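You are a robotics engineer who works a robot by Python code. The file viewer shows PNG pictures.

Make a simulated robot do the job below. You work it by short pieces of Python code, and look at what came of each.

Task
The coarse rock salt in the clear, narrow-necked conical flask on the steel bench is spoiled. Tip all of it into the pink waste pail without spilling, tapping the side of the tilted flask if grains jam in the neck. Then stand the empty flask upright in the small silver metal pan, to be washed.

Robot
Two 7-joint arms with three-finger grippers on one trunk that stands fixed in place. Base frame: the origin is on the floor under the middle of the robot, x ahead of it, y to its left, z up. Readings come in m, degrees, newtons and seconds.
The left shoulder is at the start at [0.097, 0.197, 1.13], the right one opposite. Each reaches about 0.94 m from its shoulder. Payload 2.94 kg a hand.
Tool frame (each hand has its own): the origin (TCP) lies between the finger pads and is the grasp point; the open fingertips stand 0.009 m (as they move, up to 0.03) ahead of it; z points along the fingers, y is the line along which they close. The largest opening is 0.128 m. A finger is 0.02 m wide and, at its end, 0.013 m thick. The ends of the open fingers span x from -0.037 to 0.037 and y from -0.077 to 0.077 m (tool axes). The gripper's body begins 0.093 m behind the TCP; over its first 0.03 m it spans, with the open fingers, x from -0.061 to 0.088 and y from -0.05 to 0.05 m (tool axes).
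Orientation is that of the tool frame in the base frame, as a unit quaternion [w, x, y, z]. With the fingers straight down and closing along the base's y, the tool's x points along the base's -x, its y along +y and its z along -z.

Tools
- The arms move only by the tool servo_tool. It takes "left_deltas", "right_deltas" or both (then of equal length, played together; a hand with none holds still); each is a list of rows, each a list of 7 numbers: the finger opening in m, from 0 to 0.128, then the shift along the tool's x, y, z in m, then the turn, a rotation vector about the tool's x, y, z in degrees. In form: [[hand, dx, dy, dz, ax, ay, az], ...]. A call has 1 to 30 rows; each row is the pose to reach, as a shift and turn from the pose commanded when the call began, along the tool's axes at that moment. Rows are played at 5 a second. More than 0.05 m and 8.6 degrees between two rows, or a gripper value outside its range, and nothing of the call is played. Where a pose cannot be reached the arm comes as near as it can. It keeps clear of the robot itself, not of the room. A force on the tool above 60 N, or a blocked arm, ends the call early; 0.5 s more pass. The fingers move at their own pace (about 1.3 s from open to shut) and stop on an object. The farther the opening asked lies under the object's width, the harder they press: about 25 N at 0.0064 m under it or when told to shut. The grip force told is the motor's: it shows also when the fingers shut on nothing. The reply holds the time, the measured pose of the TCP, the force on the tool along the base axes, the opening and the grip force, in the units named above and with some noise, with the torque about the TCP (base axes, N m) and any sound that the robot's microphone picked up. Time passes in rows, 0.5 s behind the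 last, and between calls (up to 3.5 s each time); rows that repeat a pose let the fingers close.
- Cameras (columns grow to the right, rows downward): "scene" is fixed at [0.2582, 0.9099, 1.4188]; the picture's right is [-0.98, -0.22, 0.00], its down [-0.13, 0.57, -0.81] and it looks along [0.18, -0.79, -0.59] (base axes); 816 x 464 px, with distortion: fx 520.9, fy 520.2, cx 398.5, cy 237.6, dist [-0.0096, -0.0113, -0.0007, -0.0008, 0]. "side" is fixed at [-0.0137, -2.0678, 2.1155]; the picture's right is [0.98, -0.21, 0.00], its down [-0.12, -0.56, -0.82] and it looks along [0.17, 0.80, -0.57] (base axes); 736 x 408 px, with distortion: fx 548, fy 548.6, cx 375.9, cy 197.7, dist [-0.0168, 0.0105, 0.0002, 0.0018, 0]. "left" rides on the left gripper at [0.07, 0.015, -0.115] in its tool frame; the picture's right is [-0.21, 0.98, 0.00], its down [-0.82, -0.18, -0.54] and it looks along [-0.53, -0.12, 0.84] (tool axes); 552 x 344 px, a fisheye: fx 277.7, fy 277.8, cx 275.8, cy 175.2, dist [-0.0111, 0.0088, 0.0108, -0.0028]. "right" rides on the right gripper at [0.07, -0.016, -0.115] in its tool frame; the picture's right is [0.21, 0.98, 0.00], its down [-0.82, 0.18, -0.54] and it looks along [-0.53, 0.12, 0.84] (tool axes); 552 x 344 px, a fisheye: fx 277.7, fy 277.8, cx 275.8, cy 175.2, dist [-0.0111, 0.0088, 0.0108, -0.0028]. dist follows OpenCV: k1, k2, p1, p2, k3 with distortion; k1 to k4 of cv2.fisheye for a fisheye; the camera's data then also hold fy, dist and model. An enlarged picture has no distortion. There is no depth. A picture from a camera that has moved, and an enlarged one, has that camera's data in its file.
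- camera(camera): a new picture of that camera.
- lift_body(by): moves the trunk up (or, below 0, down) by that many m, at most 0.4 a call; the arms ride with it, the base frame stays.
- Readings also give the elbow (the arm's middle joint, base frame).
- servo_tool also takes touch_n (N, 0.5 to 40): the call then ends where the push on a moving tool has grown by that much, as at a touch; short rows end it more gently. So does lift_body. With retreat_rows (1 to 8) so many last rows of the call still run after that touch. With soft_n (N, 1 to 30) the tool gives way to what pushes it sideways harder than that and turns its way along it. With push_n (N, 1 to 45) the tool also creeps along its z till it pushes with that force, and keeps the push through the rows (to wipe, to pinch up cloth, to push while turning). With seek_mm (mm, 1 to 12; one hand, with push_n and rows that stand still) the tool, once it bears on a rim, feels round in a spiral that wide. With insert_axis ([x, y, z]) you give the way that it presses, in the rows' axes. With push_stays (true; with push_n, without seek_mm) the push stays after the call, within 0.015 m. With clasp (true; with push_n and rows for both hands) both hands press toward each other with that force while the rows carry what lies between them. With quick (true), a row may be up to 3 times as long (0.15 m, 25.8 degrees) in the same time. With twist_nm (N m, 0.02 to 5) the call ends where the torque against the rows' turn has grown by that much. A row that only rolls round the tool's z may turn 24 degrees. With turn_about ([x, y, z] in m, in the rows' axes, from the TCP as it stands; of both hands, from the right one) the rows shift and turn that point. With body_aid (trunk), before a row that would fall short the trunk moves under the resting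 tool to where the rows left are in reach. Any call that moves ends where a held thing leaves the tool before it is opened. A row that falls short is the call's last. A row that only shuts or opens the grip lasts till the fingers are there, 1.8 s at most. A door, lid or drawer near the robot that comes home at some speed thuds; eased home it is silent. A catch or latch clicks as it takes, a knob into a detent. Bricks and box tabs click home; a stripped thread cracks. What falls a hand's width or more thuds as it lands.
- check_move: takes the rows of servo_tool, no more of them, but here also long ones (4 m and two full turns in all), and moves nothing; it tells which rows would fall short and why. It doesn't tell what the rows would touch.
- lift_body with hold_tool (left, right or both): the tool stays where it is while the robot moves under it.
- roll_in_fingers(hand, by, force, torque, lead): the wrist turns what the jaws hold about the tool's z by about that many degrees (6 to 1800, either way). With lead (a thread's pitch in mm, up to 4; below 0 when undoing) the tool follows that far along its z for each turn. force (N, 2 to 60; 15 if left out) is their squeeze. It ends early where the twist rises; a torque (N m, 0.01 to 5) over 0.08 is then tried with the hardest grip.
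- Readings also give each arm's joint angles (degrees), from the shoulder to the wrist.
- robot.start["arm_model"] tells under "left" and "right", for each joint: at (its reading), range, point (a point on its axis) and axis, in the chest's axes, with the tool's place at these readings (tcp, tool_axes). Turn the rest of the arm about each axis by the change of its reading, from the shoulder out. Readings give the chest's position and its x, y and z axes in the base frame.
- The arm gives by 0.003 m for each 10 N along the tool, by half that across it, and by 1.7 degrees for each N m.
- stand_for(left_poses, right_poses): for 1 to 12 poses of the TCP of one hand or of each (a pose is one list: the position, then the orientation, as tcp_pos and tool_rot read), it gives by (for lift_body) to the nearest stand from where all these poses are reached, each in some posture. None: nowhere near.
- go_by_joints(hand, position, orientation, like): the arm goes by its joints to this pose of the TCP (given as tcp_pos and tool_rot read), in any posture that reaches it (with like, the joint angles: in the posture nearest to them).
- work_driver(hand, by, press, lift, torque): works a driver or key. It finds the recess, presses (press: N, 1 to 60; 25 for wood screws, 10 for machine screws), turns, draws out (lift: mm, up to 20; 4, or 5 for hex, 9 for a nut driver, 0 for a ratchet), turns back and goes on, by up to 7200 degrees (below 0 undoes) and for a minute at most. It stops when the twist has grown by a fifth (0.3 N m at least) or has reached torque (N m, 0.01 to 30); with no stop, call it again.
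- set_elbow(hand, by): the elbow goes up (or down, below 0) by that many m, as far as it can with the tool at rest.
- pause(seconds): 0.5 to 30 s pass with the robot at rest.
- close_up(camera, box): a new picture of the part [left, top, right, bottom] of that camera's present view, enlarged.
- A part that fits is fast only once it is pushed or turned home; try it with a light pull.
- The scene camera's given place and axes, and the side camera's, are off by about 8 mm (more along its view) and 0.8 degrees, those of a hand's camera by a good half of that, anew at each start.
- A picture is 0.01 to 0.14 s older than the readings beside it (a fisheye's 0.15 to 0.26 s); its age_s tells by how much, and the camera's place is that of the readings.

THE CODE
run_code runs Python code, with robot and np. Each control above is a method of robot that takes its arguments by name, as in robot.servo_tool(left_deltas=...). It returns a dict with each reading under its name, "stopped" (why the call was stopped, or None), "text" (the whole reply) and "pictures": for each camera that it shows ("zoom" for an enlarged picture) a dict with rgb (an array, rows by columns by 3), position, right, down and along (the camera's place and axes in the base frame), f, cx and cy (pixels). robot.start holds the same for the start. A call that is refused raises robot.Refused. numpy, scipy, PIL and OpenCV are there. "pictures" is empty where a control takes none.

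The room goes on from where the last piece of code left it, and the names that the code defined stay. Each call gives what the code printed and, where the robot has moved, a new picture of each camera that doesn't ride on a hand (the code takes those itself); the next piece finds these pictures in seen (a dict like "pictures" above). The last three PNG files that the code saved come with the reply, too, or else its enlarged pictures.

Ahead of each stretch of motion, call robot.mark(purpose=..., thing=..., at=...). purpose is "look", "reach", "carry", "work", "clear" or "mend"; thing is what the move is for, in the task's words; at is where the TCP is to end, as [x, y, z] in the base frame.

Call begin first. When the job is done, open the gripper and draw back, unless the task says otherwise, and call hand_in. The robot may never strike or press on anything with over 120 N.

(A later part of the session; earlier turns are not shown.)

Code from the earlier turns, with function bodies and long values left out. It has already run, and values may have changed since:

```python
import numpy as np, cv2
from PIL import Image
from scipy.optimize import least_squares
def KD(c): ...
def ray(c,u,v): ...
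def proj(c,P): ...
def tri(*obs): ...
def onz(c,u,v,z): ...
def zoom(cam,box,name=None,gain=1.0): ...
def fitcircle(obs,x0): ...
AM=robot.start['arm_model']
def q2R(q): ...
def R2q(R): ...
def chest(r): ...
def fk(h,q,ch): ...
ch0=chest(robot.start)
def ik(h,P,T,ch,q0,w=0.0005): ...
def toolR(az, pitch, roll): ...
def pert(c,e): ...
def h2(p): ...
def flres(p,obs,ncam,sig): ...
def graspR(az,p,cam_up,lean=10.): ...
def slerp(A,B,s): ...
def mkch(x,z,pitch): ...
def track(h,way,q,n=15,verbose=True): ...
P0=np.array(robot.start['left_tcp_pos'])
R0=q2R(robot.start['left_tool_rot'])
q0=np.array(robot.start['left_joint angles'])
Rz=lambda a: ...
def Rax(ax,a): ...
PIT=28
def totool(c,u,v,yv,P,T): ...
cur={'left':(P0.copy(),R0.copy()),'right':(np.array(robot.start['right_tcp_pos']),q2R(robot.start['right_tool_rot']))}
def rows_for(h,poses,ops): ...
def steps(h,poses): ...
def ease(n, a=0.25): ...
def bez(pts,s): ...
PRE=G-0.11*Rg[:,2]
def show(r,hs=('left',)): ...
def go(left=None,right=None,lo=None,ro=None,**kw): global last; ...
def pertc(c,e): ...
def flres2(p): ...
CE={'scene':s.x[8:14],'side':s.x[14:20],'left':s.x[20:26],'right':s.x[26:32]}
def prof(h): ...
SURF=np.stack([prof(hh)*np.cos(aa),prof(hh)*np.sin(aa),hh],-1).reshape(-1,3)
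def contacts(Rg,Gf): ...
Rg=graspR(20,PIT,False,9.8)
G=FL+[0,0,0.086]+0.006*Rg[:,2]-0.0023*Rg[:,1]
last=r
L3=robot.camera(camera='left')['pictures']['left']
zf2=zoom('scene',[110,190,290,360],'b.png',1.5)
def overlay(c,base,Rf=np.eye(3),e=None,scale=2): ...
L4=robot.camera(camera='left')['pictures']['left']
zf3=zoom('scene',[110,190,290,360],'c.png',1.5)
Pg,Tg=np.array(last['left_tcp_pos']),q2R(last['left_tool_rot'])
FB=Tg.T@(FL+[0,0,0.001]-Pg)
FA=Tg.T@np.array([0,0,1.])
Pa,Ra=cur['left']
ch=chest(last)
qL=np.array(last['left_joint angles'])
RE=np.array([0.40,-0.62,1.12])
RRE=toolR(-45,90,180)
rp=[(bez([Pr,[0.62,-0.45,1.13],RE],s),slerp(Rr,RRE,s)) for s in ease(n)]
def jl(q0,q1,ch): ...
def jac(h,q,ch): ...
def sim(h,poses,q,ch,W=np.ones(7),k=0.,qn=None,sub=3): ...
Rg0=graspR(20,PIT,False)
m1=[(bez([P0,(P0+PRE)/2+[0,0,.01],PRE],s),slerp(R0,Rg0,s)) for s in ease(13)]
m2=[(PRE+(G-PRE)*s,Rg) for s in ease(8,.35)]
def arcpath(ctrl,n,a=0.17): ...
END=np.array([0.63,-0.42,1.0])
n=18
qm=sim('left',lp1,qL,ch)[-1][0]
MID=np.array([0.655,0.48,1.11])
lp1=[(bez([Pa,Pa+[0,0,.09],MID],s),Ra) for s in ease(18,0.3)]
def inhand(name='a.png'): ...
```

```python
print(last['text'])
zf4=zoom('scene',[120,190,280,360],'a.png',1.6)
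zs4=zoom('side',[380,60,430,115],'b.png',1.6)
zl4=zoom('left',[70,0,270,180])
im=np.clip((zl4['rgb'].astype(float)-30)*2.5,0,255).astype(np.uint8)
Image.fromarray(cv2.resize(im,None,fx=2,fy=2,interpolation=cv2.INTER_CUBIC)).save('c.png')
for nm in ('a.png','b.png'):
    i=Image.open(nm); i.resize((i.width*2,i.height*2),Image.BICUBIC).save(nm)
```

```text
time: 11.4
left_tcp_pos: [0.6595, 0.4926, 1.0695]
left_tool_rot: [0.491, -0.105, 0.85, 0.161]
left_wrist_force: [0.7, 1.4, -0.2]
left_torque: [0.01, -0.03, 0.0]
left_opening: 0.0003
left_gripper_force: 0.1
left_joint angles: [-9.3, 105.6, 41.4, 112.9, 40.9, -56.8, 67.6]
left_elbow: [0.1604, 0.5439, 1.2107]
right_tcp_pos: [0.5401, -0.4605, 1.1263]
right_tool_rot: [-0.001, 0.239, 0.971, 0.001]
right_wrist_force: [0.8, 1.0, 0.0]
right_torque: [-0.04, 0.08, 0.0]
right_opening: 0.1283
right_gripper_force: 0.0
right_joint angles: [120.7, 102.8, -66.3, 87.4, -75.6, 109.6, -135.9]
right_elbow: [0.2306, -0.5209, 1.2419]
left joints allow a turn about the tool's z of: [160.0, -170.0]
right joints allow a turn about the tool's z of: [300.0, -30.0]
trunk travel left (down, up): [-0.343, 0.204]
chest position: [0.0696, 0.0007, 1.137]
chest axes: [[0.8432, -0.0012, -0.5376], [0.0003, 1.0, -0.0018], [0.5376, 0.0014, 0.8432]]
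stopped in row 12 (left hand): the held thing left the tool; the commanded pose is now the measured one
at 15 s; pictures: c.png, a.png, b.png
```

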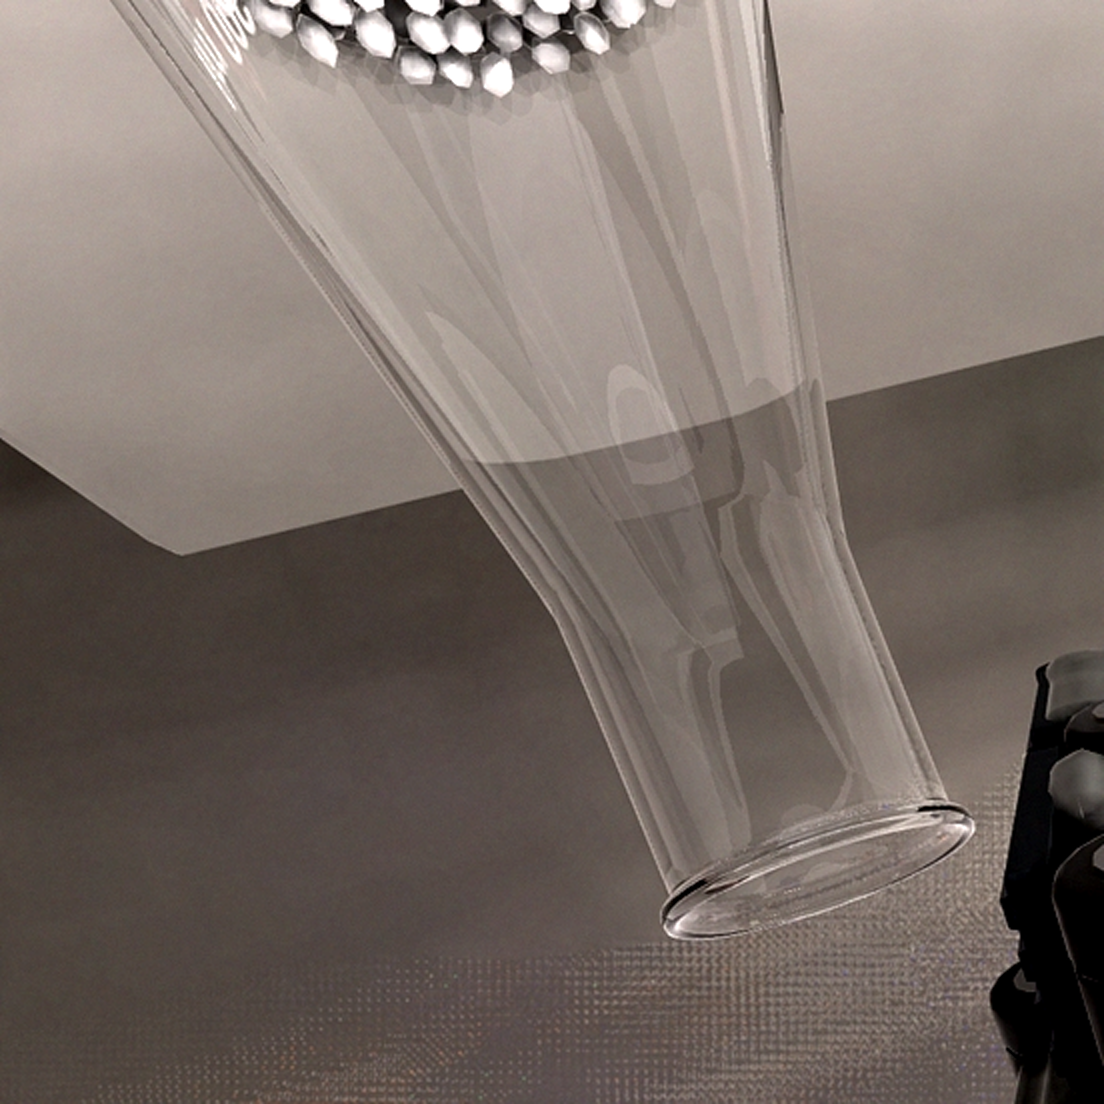

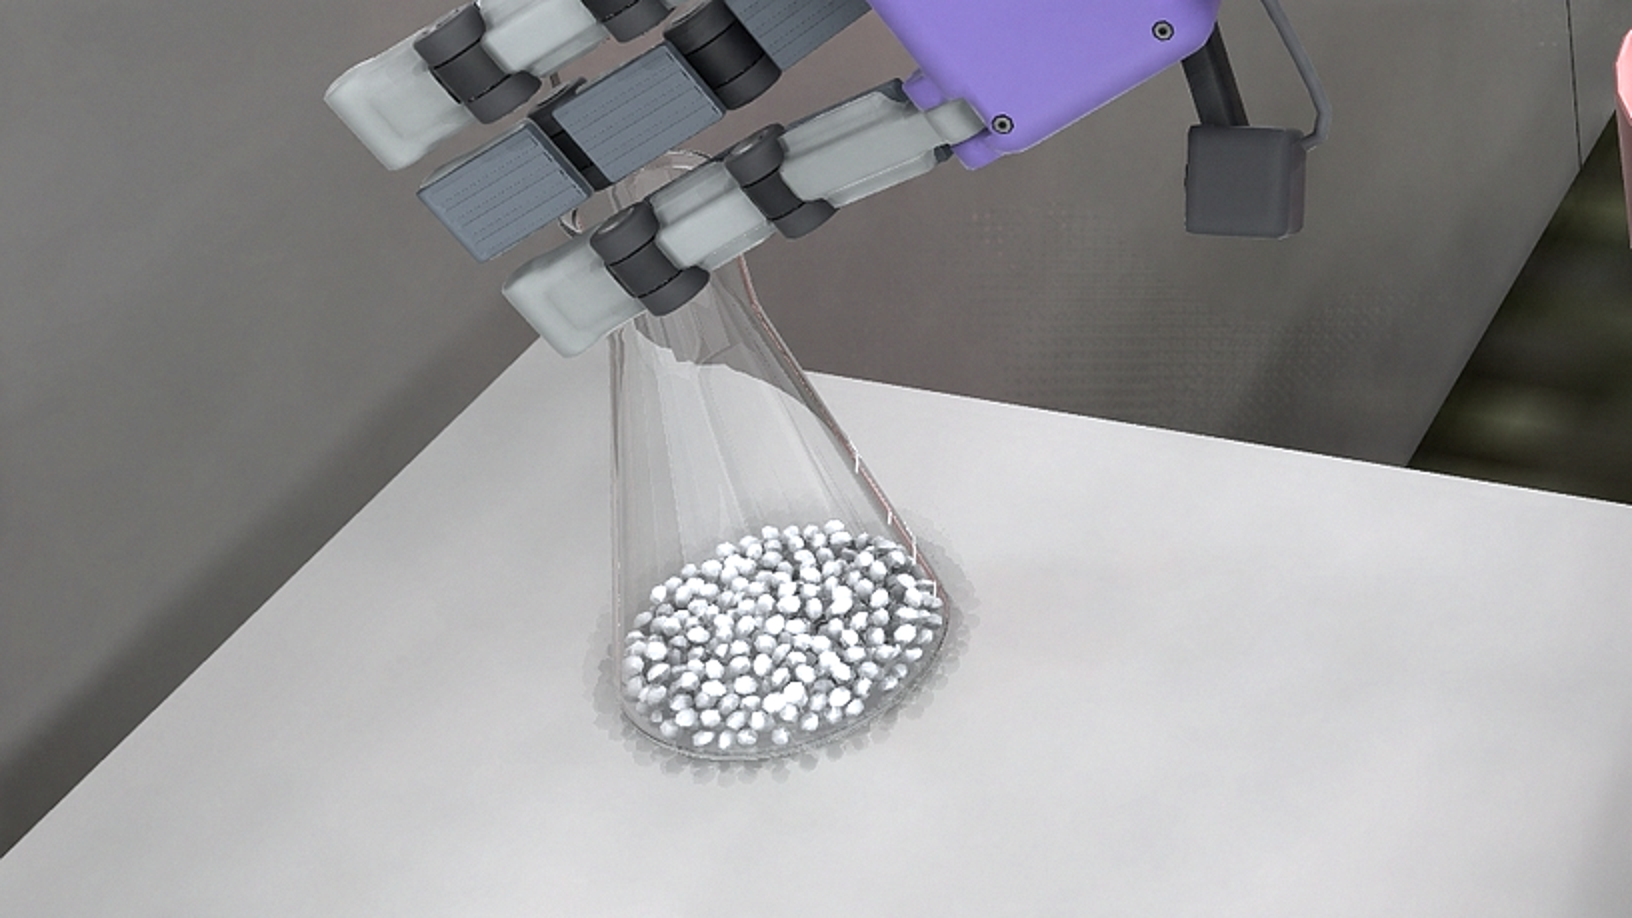

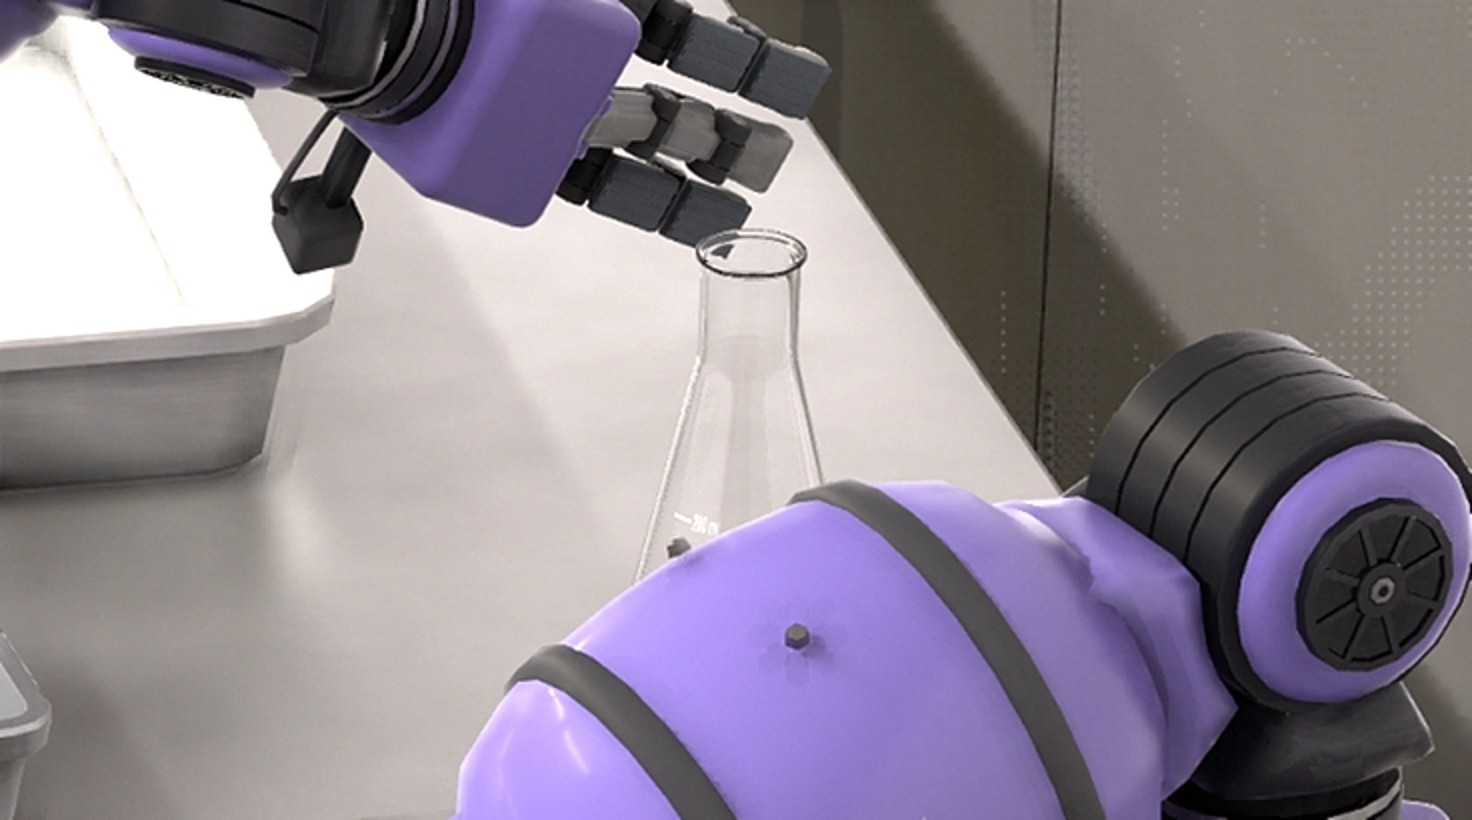

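```python
def fitflask(obs,x0,free_z=False):
    Rb,rn,hn,rl,H=0.0417,0.0172,0.1088,0.0198,0.1469
    def res(p):
        x,y=p[:2]; z0=p[2] if free_z else 0.8985; out=[]
        for nm,c,kind,pts in obs:
            cc=pertc(c,CE[nm])
            for u,v in pts:
                o,d=ray(cc,u,v)
                if kind=='base':
                    P=o+d*(z0+.004-o[2])/d[2]; e=np.hypot(P[0]-x,P[1]-y)-Rb+.0005
                elif kind=='lipc':
                    w=np.array([x,y,z0+H])-o; w=w-d*(w@d); out+=list(w[:2]); e=w[2]
                else:
                    t=np.linalg.norm(o-[x,y,z0+.07])+np.linspace(-.12,.12,2000); P=o+t[:,None]*d; hs=P[:,2]-z0
                    r=rn if kind=='neck' else Rb+(rn-Rb)*(hs-0.006)/(hn-0.006)
                    e=(np.hypot(P[:,0]-x,P[:,1]-y)-r).min()
                out.append(e)
        return np.array(out)*1000
    s=least_squares(res,x0,x_scale=.001); return s.x.round(4),s.fun.round(1)
obs=[('left',zl4,'cone',h2([(130,30),(350,335),(530,580),(782,100),(828,400)])),('left',zl4,'neck',h2([(590,700),(655,865),(870,610),(935,770)])),('left',zl4,'lipc',h2([(819,871)])),
     ('scene',zf4,'cone',h2([(610,400),(617,650),(800,368),(900,520)])),('scene',zf4,'base',h2([(635,727),(735,760),(850,735),(930,665)])),('side',zs4,'lipc',h2([(752,253)]))]
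print(fitflask(obs,[.65,.46,.9],True)); print(fitflask(obs,[.65,.46]))
a=zf2['rgb'][90:459,150:520].astype(float); b=zf3['rgb'][90:459,150:520].astype(float)
im=np.clip(np.stack([a.mean(2),b.mean(2),b.mean(2)],-1)*1.6,0,255).astype(np.uint8)
Image.fromarray(cv2.resize(im,None,fx=3,fy=3,interpolation=cv2.INTER_CUBIC)).save('a.png')
a=L3['rgb'][:,100:500].astype(float); b=L4['rgb'][:,100:500].astype(float)
im=np.clip(np.stack([a.mean(2),b.mean(2),b.mean(2)],-1)*1.8,0,255).astype(np.uint8)
Image.fromarray(cv2.resize(im,None,fx=3,fy=3,interpolation=cv2.INTER_CUBIC)).save('b.png')
```

```text
(array([0.6596, 0.4622, 0.8983]), array([ 0.4,  0.4, -0. ,  0.5,  0.9, -0.2,  0. , -0.1,  0.1,  0. ,  0.2,
        0.2, -0.2, -1.1, -0.2, -0.3, -0.1, -0.3,  0.6, -0.7, -0.5,  0.2,
        0.1]))
(array([0.6595, 0.4622]), array([ 0.4,  0.3, -0. ,  0.4,  0.8, -0.2,  0.1, -0.2,  0. ,  0.1,  0.3,
        0.4, -0.2, -1.1, -0.3, -0.4, -0. , -0.2,  0.7, -0.7, -0.6,  0.2,
        0.2]))
at 15 s; pictures: a.png, b.png
```

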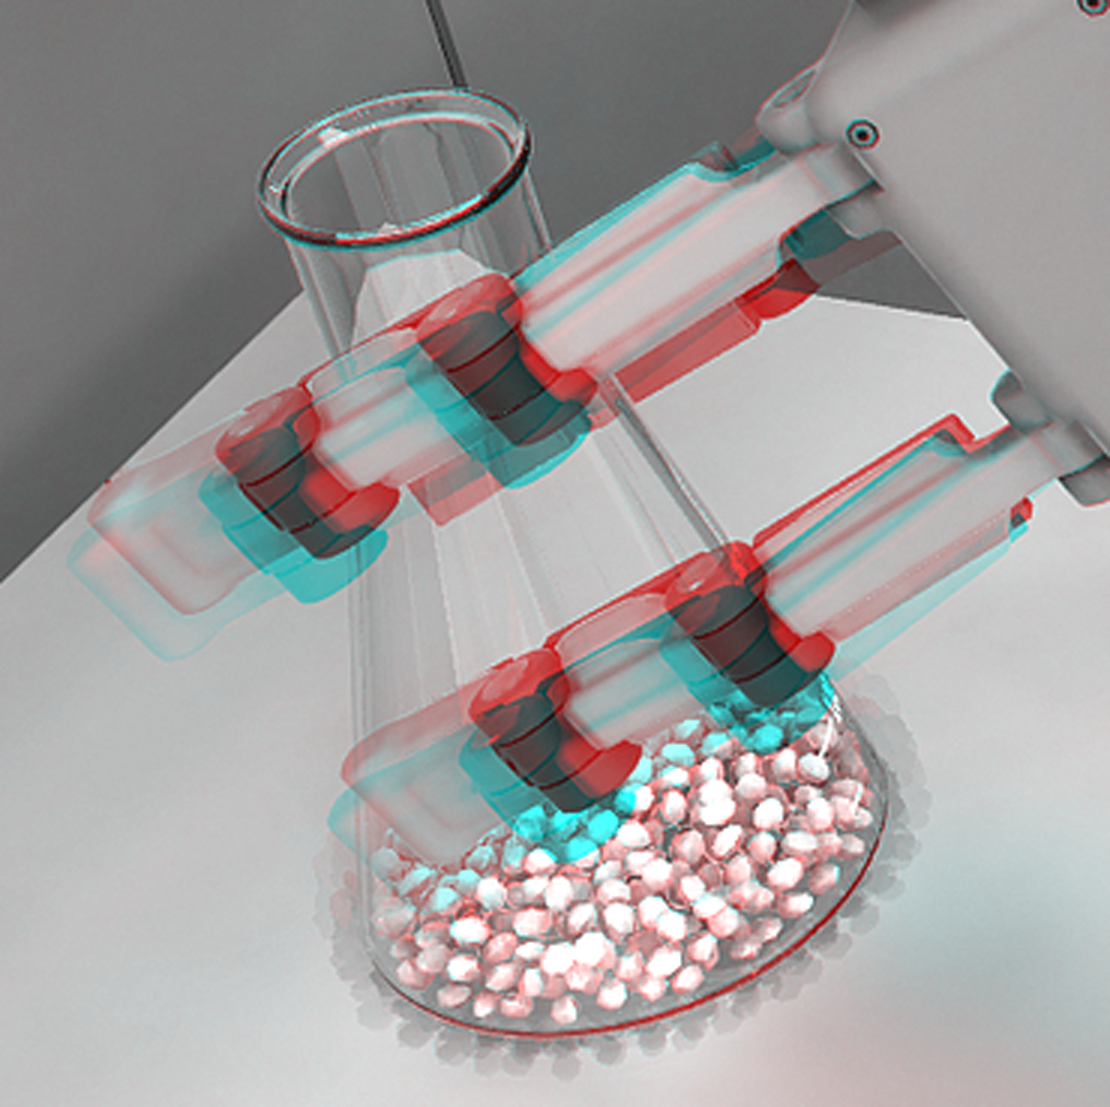

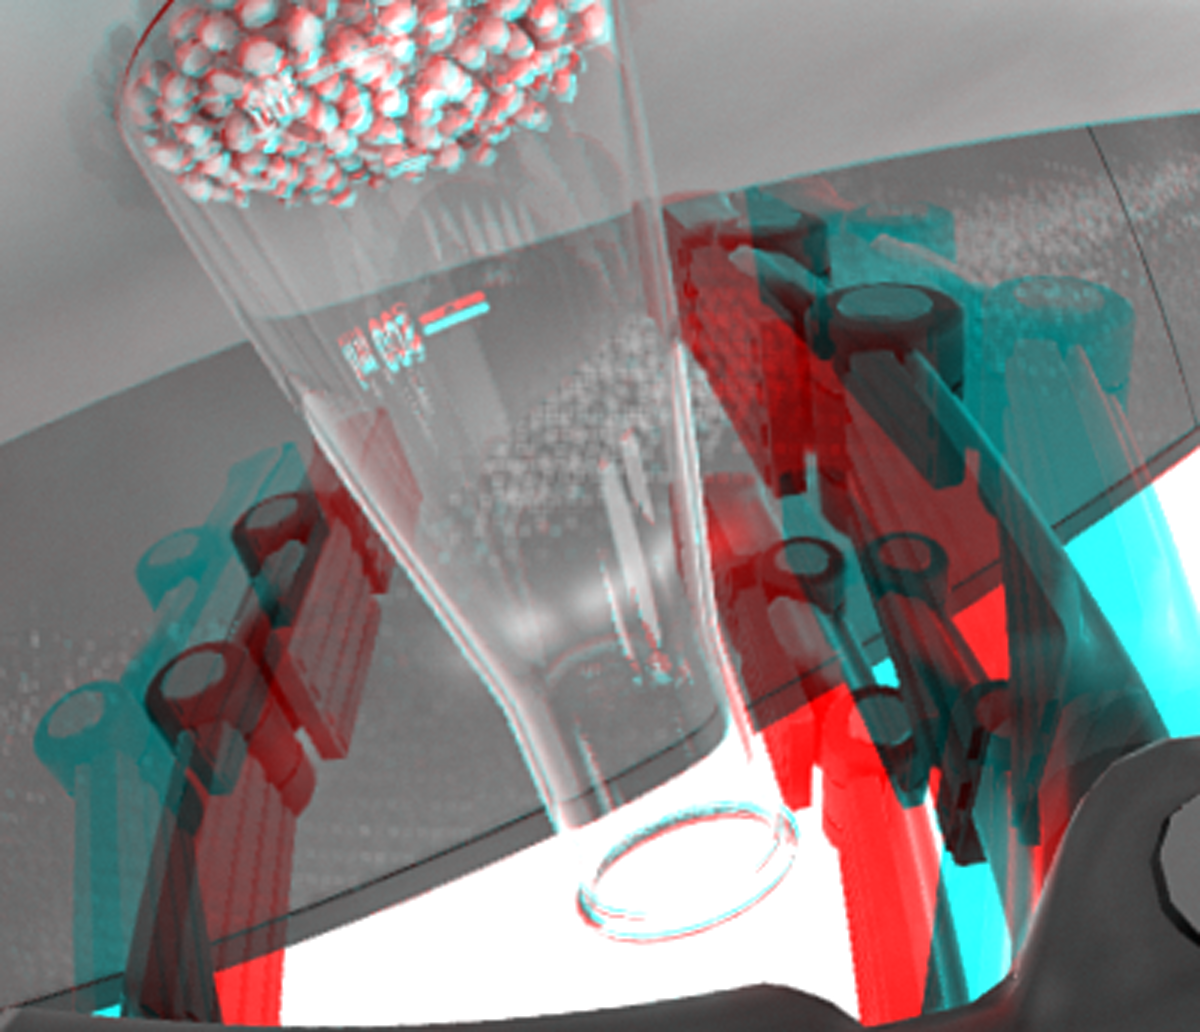

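```python
FL=np.array([0.6595,0.4622,0.8985])
for PIT in (10,15):
 for hgt in (0.118,0.120,0.122):
  for lean in (2,3,4,5):
    Rg=graspR(20,PIT,False,lean); Gf=np.array([0,0,hgt])-0.010*Rg[:,2]
    c=contacts(Rg,Gf); Q=(np.array([0,0,.145])+0.0198*np.cross([0,0,1],[np.cos(np.radians(20)),np.sin(np.radians(20)),0])-Gf)@Rg
    print(PIT,hgt,lean,c[:,1].round(4),'z',c[:,2].round(3),'h',c[:,3].round(3),'lip margin',(-Q[0]-0.0173).round(4))
```

```text
10 0.118 2 [ 0.0224  0.0208 -0.0179] z [0.017 0.005 0.012] h [0.081 0.147 0.107] lip margin 0.0086
10 0.118 3 [ 0.0217  0.0213 -0.0181] z [0.016 0.005 0.013] h [0.082 0.147 0.107] lip margin 0.0082
10 0.118 4 [ 0.021   0.0218 -0.0184] z [0.018 0.005 0.012] h [0.082 0.147 0.107] lip margin 0.0079
10 0.118 5 [ 0.0203  0.0223 -0.0187] z [0.017 0.005 0.012] h [0.082 0.147 0.106] lip margin 0.0075
10 0.12 2 [ 0.0219  0.0207 -0.0176] z [0.017 0.005 0.012] h [0.083 0.147 0.109] lip margin 0.0066
10 0.12 3 [ 0.0212  0.0212 -0.0177] z [0.016 0.005 0.012] h [0.084 0.147 0.109] lip margin 0.0063
10 0.12 4 [ 0.0205  0.0216 -0.0179] z [0.018 0.006 0.012] h [0.084 0.147 0.109] lip margin 0.0059
10 0.12 5 [ 0.0198  0.0221 -0.0182] z [0.017 0.006 0.012] h [0.084 0.147 0.108] lip margin 0.0055
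10 0.122 2 [ 0.0215  0.0207 -0.0176] z [0.017 0.006 0.012] h [0.085 0.147 0.111] lip margin 0.0047
10 0.122 3 [ 0.0207  0.0211 -0.0177] z [0.016 0.006 0.012] h [0.086 0.147 0.111] lip margin 0.0043
10 0.122 4 [ 0.02    0.0215 -0.0179] z [0.018 0.006 0.012] h [0.086 0.147 0.111] lip margin 0.0039
10 0.122 5 [ 0.0193  0.0219 -0.0181] z [0.017 0.006 0.013] h [0.086 0.147 0.11 ] lip margin 0.0036
15 0.118 2 [ 0.0226  0.0208 -0.0179] z [0.021 0.003 0.014] h [0.08  0.147 0.107] lip margin 0.0081
15 0.118 3 [ 0.0218  0.0213 -0.0182] z [0.021 0.003 0.015] h [0.081 0.147 0.106] lip margin 0.0077
15 0.118 4 [ 0.0211  0.0218 -0.0185] z [0.02  0.003 0.014] h [0.081 0.147 0.106] lip margin 0.0074
15 0.118 5 [ 0.0204  0.0223 -0.0188] z [0.022 0.003 0.014] h [0.081 0.147 0.106] lip margin 0.007
15 0.12 2 [ 0.0221  0.0207 -0.0176] z [0.021 0.003 0.013] h [0.082 0.147 0.109] lip margin 0.0062
15 0.12 3 [ 0.0214  0.0212 -0.0177] z [0.021 0.003 0.013] h [0.083 0.147 0.109] lip margin 0.0058
15 0.12 4 [ 0.0206  0.0216 -0.018 ] z [0.02  0.003 0.014] h [0.083 0.147 0.108] lip margin 0.0055
15 0.12 5 [ 0.0199  0.0221 -0.0183] z [0.021 0.003 0.014] h [0.083 0.147 0.108] lip margin 0.0051
15 0.122 2 [ 0.0216  0.0207 -0.0176] z [0.021 0.004 0.013] h [0.084 0.147 0.111] lip margin 0.0042
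15 0.122 3 [ 0.0209  0.0211 -0.0177] z [0.021 0.004 0.013] h [0.085 0.147 0.111] lip margin 0.0039
15 0.122 4 [ 0.0201  0.0215 -0.0179] z [0.022 0.004 0.014] h [0.085 0.147 0.11 ] lip margin 0.0035
15 0.122 5 [ 0.0194  0.0219 -0.0181] z [0.021 0.004 0.013] h [0.085 0.147 0.11 ] lip margin 0.0032
at 15 s; pictures: none, as the robot has not moved
```

```python
PIT=15
Rg=graspR(20,PIT,False,3.2)
G=FL+[0,0,0.1195]-0.008*Rg[:,2]+0.0018*Rg[:,1]
print(contacts(Rg,G-FL).round(4),G)
def clear(P,T,op,base=None):
    Q=(SURF[::7]+(FL if base is None else base)-P)@T; out=[]
    tip=0.03 if op<0.07 else 0.026
    for xc,sg in ((.027,1),(-.027,1),(0,-1)):
        c=np.array([xc,sg*(op/2+.011),(tip-.09)/2]); hs=np.array([.013,.011,(tip+.09)/2])
        out.append(np.linalg.norm(np.maximum(abs(Q-c)-hs,0),axis=1).min())
    return np.array(out)
Pa,Ra=cur['left']
ctrl=[Pa,Pa+[-.003,0,.05],[G[0]-.003,G[1]+.012,1.135],[G[0],G[1],1.09],G]
n=18; ps=arcpath(ctrl,n,0.3)
ops=[0.0,0.0,0.01,0.025,0.04,0.055,0.07,0.08]+[0.08]*8+[0.072,0.064]
poses=[(p,slerp(Ra,Rg,min(1,(i+1)/12))) for i,p in enumerate(ps)]
for i,(p,t) in enumerate(poses):
    print(i,p.round(3),[clear(p,t,ops[max(0,i-k)]).round(3).tolist() for k in (0,2)])
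print(robot.check_move(left_deltas=rows_for('left',poses,ops))['text'])
print([ (o[0].round(0),o[2].round(2)) for o in sim('left',poses,last['left_joint angles'],chest(last))[-1:]])
```

```text
[[ 0.0366  0.0195  0.0191  0.0825]
 [-0.0255  0.0195  0.0012  0.147 ]
 [ 0.0097 -0.0197  0.0125  0.108 ]] [0.65166347 0.46113727 1.0201678 ]
0 [0.659 0.493 1.071] [[0.013, 0.037, 0.003], [0.013, 0.037, 0.003]]
1 [0.659 0.493 1.074] [[0.013, 0.04, 0.006], [0.013, 0.04, 0.006]]
2 [0.659 0.492 1.079] [[0.018, 0.047, 0.01], [0.013, 0.045, 0.011]]
3 [0.658 0.492 1.086] [[0.026, 0.057, 0.016], [0.014, 0.051, 0.018]]
4 [0.657 0.49  1.095] [[0.034, 0.068, 0.025], [0.02, 0.061, 0.025]]
5 [0.655 0.487 1.106] [[0.042, 0.079, 0.035], [0.029, 0.072, 0.035]]
6 [0.653 0.478 1.111] [[0.044, 0.083, 0.041], [0.031, 0.076, 0.04]]
7 [0.652 0.471 1.102] [[0.039, 0.074, 0.034], [0.027, 0.068, 0.032]]
8 [0.651 0.468 1.091] [[0.032, 0.063, 0.026], [0.027, 0.061, 0.024]]
9 [0.651 0.466 1.08 ] [[0.029, 0.053, 0.019], [0.029, 0.053, 0.019]]
10 [0.651 0.464 1.069] [[0.026, 0.043, 0.015], [0.026, 0.043, 0.015]]
11 [0.651 0.463 1.058] [[0.024, 0.034, 0.016], [0.024, 0.034, 0.016]]
12 [0.652 0.462 1.046] [[0.025, 0.026, 0.018], [0.025, 0.026, 0.018]]
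13 [0.652 0.461 1.037] [[0.024, 0.022, 0.019], [0.024, 0.022, 0.019]]
14 [0.652 0.461 1.03 ] [[0.022, 0.021, 0.019], [0.022, 0.021, 0.019]]
15 [0.652 0.461 1.024] [[0.02, 0.021, 0.019], [0.02, 0.021, 0.019]]
16 [0.652 0.461 1.021] [[0.016, 0.017, 0.015], [0.02, 0.021, 0.019]]
17 [0.652 0.461 1.02 ] [[0.012, 0.012, 0.011], [0.02, 0.02, 0.018]]
every row is in reach
[(array([-11., 107.,  26., 121.,   7., -56., 104.]), array([0.17, 0.54, 1.21]))]
at 17 s; pictures: scene, side
```

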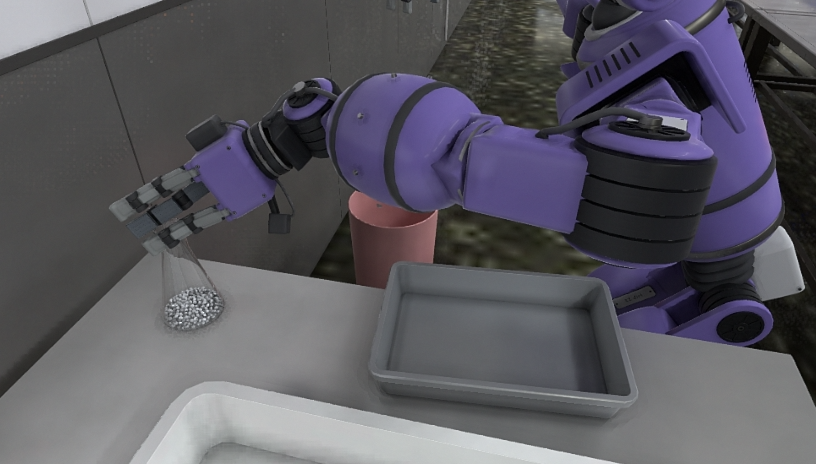

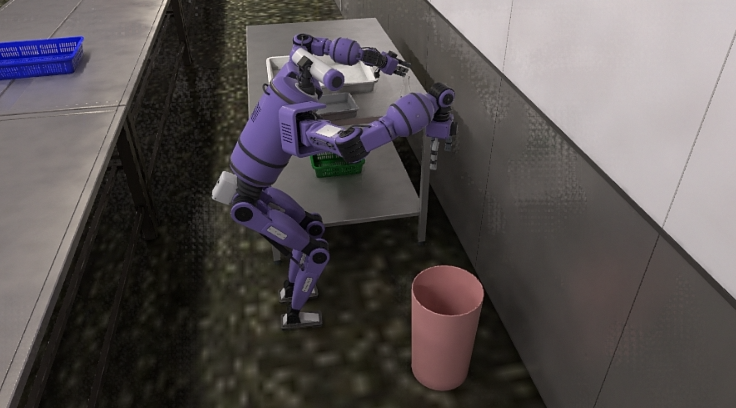

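```python
Pr,Rr=cur['right']
rp=[(Pr+(RE-Pr)*s,slerp(Rr,RRE,s)) for s in ease(10,.3)]; rp+=[rp[-1]]*8
robot.mark(purpose='mend',thing='conical flask',at=list(map(float,G)))
r=go(left=poses,right=rp,lo=ops,ro=0.128)
L5=robot.camera(camera='left')['pictures']['left']
Image.fromarray(overlay(L5,FL,e=CE['left'])).save('a.png')
zf5=zoom('scene',[120,190,280,360],'b.png',1.5)
zs5=zoom('side',[380,60,430,115],'c.png',1.5)
print(contacts(q2R(r['left_tool_rot']),np.array(r['left_tcp_pos'])-FL).round(4))
```

```text
t 21.5 stopped None
left [0.6487, 0.4613, 1.0221] F [-0.4, -0.1, 0.1] T [-0.01, 0.04, 0.0] open 0.064 grip 0.0 q [-8.0, 107.6, 23.6, 121.0, 6.4, -55.5, 104.7] elbow [0.1701, 0.5418, 1.213]
   err pos [-0.003   0.0002  0.0019] rot [ 0.02 -0.37 -0.04]
right [0.3982, -0.6231, 1.1195] F [0.8, -1.0, 0.3] T [-0.01, 0.0, 0.04] open 0.1283 grip 0.1 q [117.1, 125.2, -71.9, 84.7, -75.0, 107.2, -145.2] elbow [0.0876, -0.54, 1.2511]
   err pos [-0.0018 -0.0031 -0.0005] rot [-0.04 -0.11  0.23]
chest [0.0659, -0.0, 1.1378] [0.8445, 0.0001, -0.5355] [-0.343, 0.204]
  > left joints allow a turn about the tool's z of: [140.0, -190.0]
  > right joints allow a turn about the tool's z of: [320.0, -20.0]
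[[ 0.0366  0.0181  0.0225  0.0835]
 [-0.0244  0.0182  0.0044  0.147 ]
 [ 0.0094 -0.0207  0.0133  0.11  ]]
at 21 s; pictures: scene, side, a.png, b.png, c.png
```

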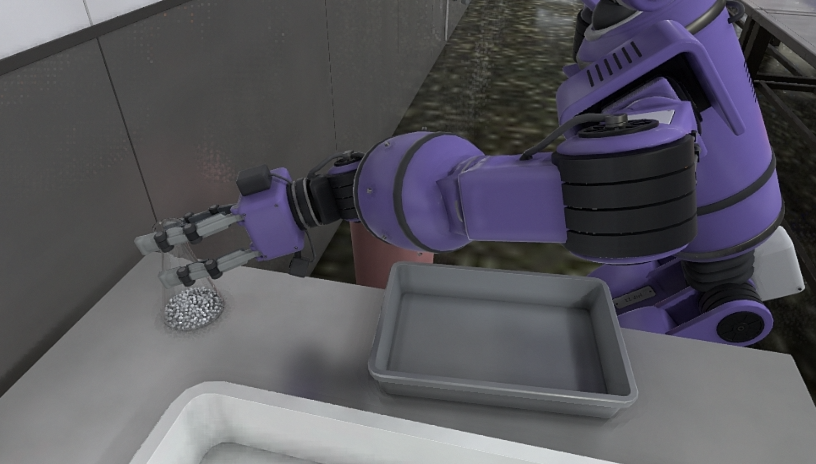

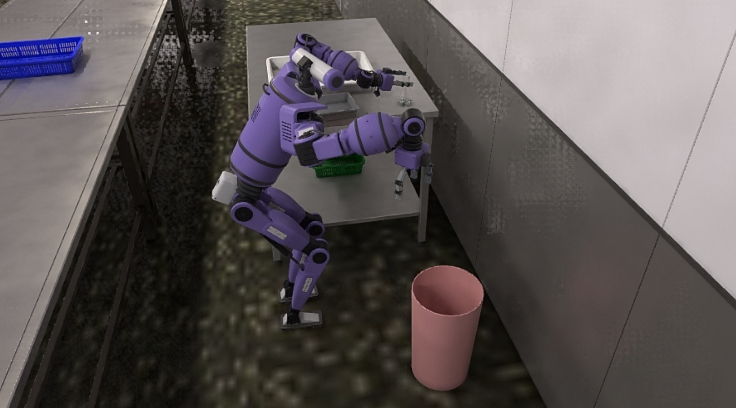

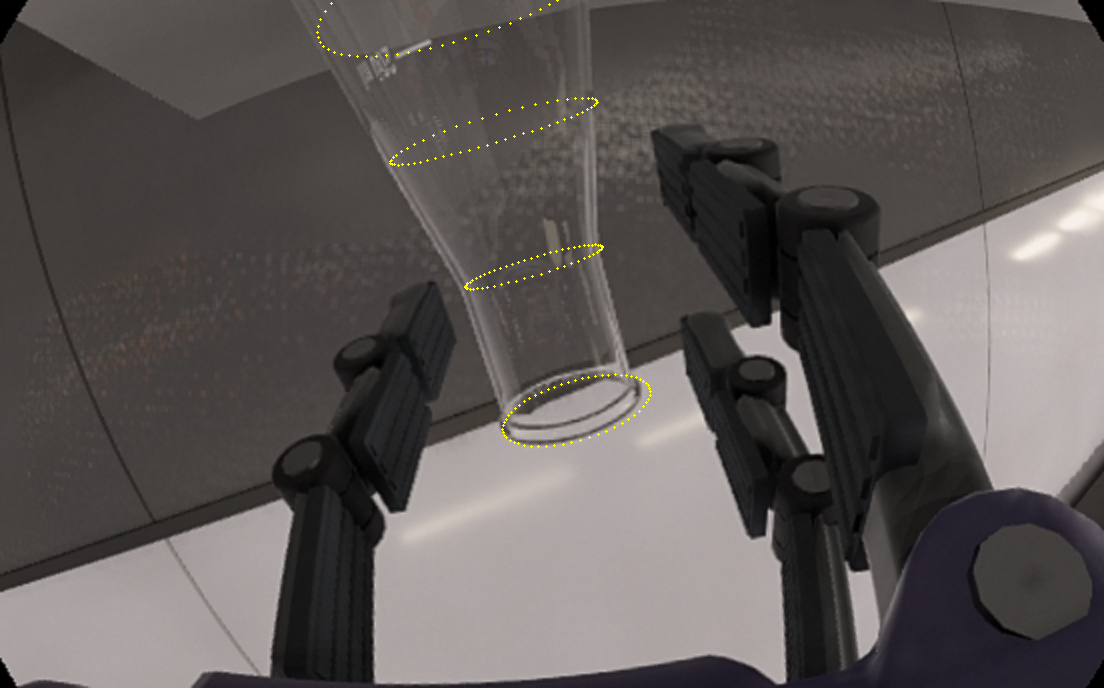

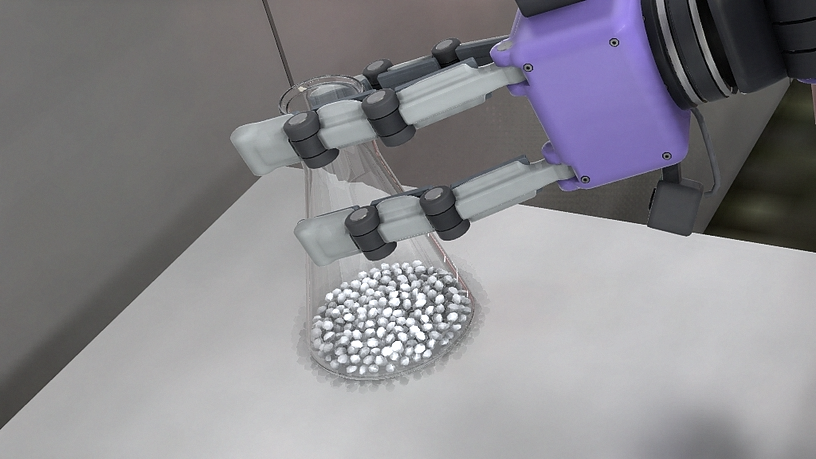

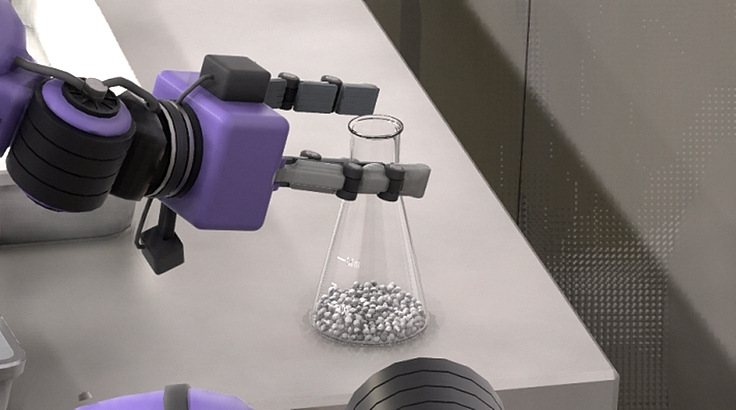

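```python
Pa,Ra=cur['left']
G2=Pa+0.004*Ra[:,2]-0.002*Ra[:,1]+[0,0,-0.0015]
r=go(left=[((Pa+G2)/2,Ra),(G2,Ra),(G2,Ra),(G2,Ra),(G2,Ra),(G2,Ra)],lo=[0.056,0.05,0.042,0.0,0.0,0.0])
L6=robot.camera(camera='left')['pictures']['left']
Image.fromarray(overlay(L6,FL,e=CE['left'])).save('a.png')
zf6=zoom('scene',[120,190,280,360],'b.png',1.5)
zl6=zoom('left',[190,50,400,260],'c.png',2)
print(contacts(q2R(r['left_tool_rot']),np.array(r['left_tcp_pos'])-FL).round(4))
```

```text
t 23.4 stopped None
left [0.6545, 0.4595, 1.0211] F [-0.4, -0.7, 3.6] T [0.09, -0.02, 0.03] open 0.0371 grip 24.9 q [-8.3, 109.7, 22.4, 120.3, 5.8, -55.4, 107.1] elbow [0.1762, 0.5407, 1.2213]
   err pos [-0.0015 -0.0011  0.0036] rot [ 0.24 -0.33 -0.15]
chest [0.0656, -0.0001, 1.1378] [0.8447, 0.0001, -0.5353] [-0.343, 0.204]
  > left joints allow a turn about the tool's z of: [280.0, -190.0]
[[ 0.0366  0.0216  0.0157  0.0845]
 [-0.0238  0.022  -0.0004  0.147 ]
 [ 0.0097 -0.0171  0.009   0.11  ]]
at 23 s; pictures: scene, side, a.png, b.png, c.png
```

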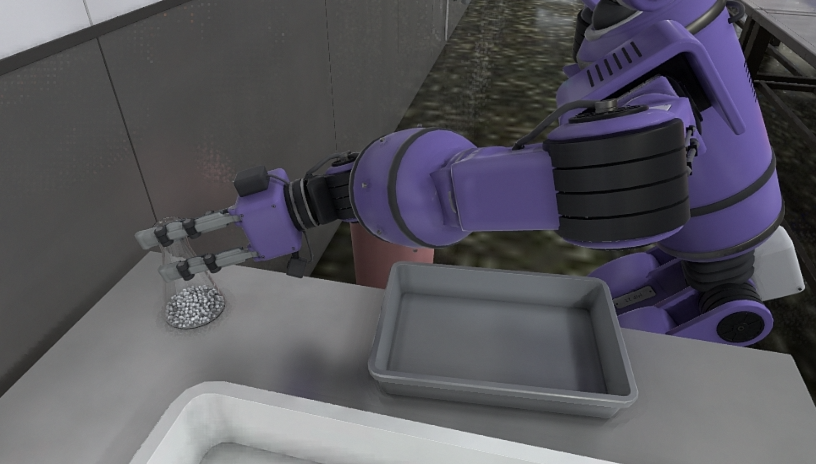

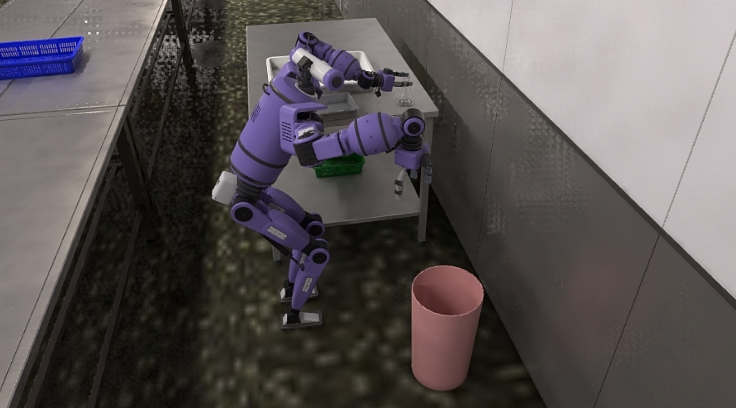

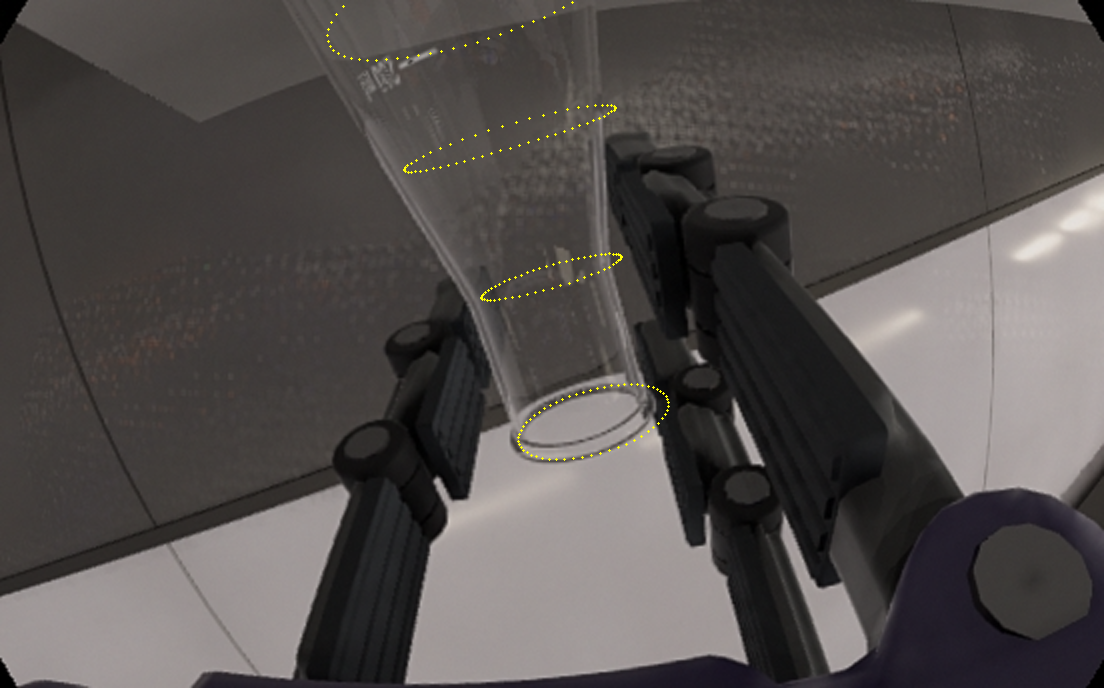

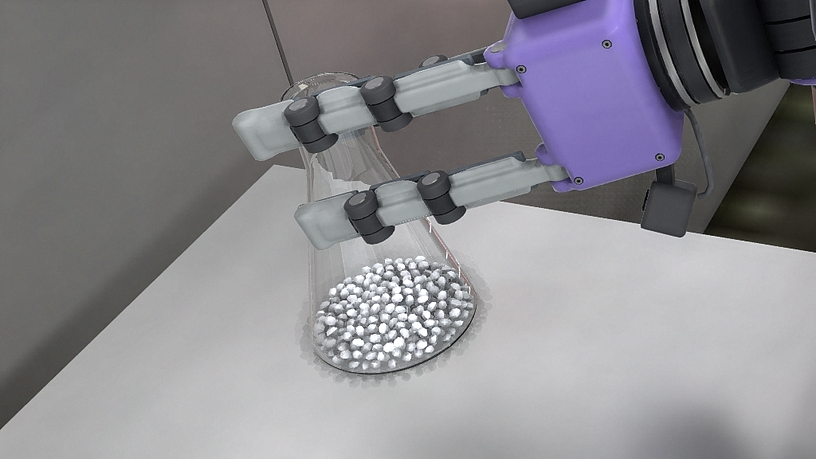

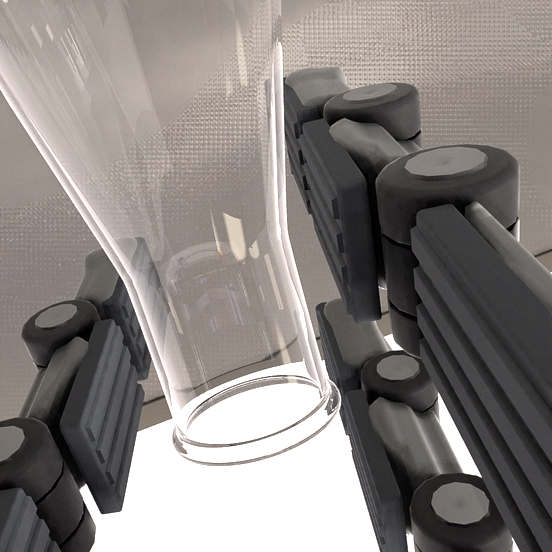

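```python
Pa,Ra=cur['left']
robot.mark(purpose='mend',thing='conical flask',at=list(map(float,Pa+[0,0,.009])))
r=go(left=[(Pa+[0,0,d],Ra) for d in (.003,.006,.009)],lo=0.0)
za=zoom('left',[190,50,400,260])
r=robot.pause(seconds=1.5); last=r; show(r)
zb=zoom('left',[190,50,400,260])
def anag(a,b,name,g=2.,s=2):
    a=a['rgb'].astype(float).mean(2); b=b['rgb'].astype(float).mean(2)
    im=np.clip(np.stack([a,b,b],-1)*g,0,255).astype(np.uint8)
    Image.fromarray(cv2.resize(im,None,fx=s,fy=s,interpolation=cv2.INTER_CUBIC)).save(name)
anag(zl6,za,'a.png',1.5); anag(za,zb,'b.png',1.5)
zf7=zoom('scene',[120,190,280,360],'c.png',1.5)
```

```text
t 24.3 stopped None
left [0.6528, 0.4607, 1.0283] F [-1.0, 0.1, -2.8] T [0.0, 0.01, -0.01] open 0.0371 grip 24.7 q [-7.2, 107.8, 23.9, 120.6, 8.2, -55.2, 103.3] elbow [0.1704, 0.5426, 1.2141]
   err pos [-0.0032  0.0001  0.0018] rot [ 0.07 -0.11  0.04]
chest [0.066, 0.0003, 1.1377] [0.8445, -0.0001, -0.5356] [-0.343, 0.204]
  > left joints allow a turn about the tool's z of: [190.0, -190.0]
t 25.8 stopped None
left [0.6528, 0.4606, 1.0285] F [0.8, -0.5, -2.9] T [0.01, -0.02, 0.04] open 0.0371 grip 24.3 q [-7.2, 107.9, 23.9, 120.6, 8.1, -55.2, 103.4] elbow [0.1704, 0.5426, 1.2141]
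   err pos [-0.0032 -0.      0.002 ] rot [ 0.04 -0.11 -0.12]
chest [0.066, 0.0002, 1.1378] [0.8445, -0.0001, -0.5356] [-0.343, 0.204]
at 26 s; pictures: scene, side, a.png, b.png, c.png
```

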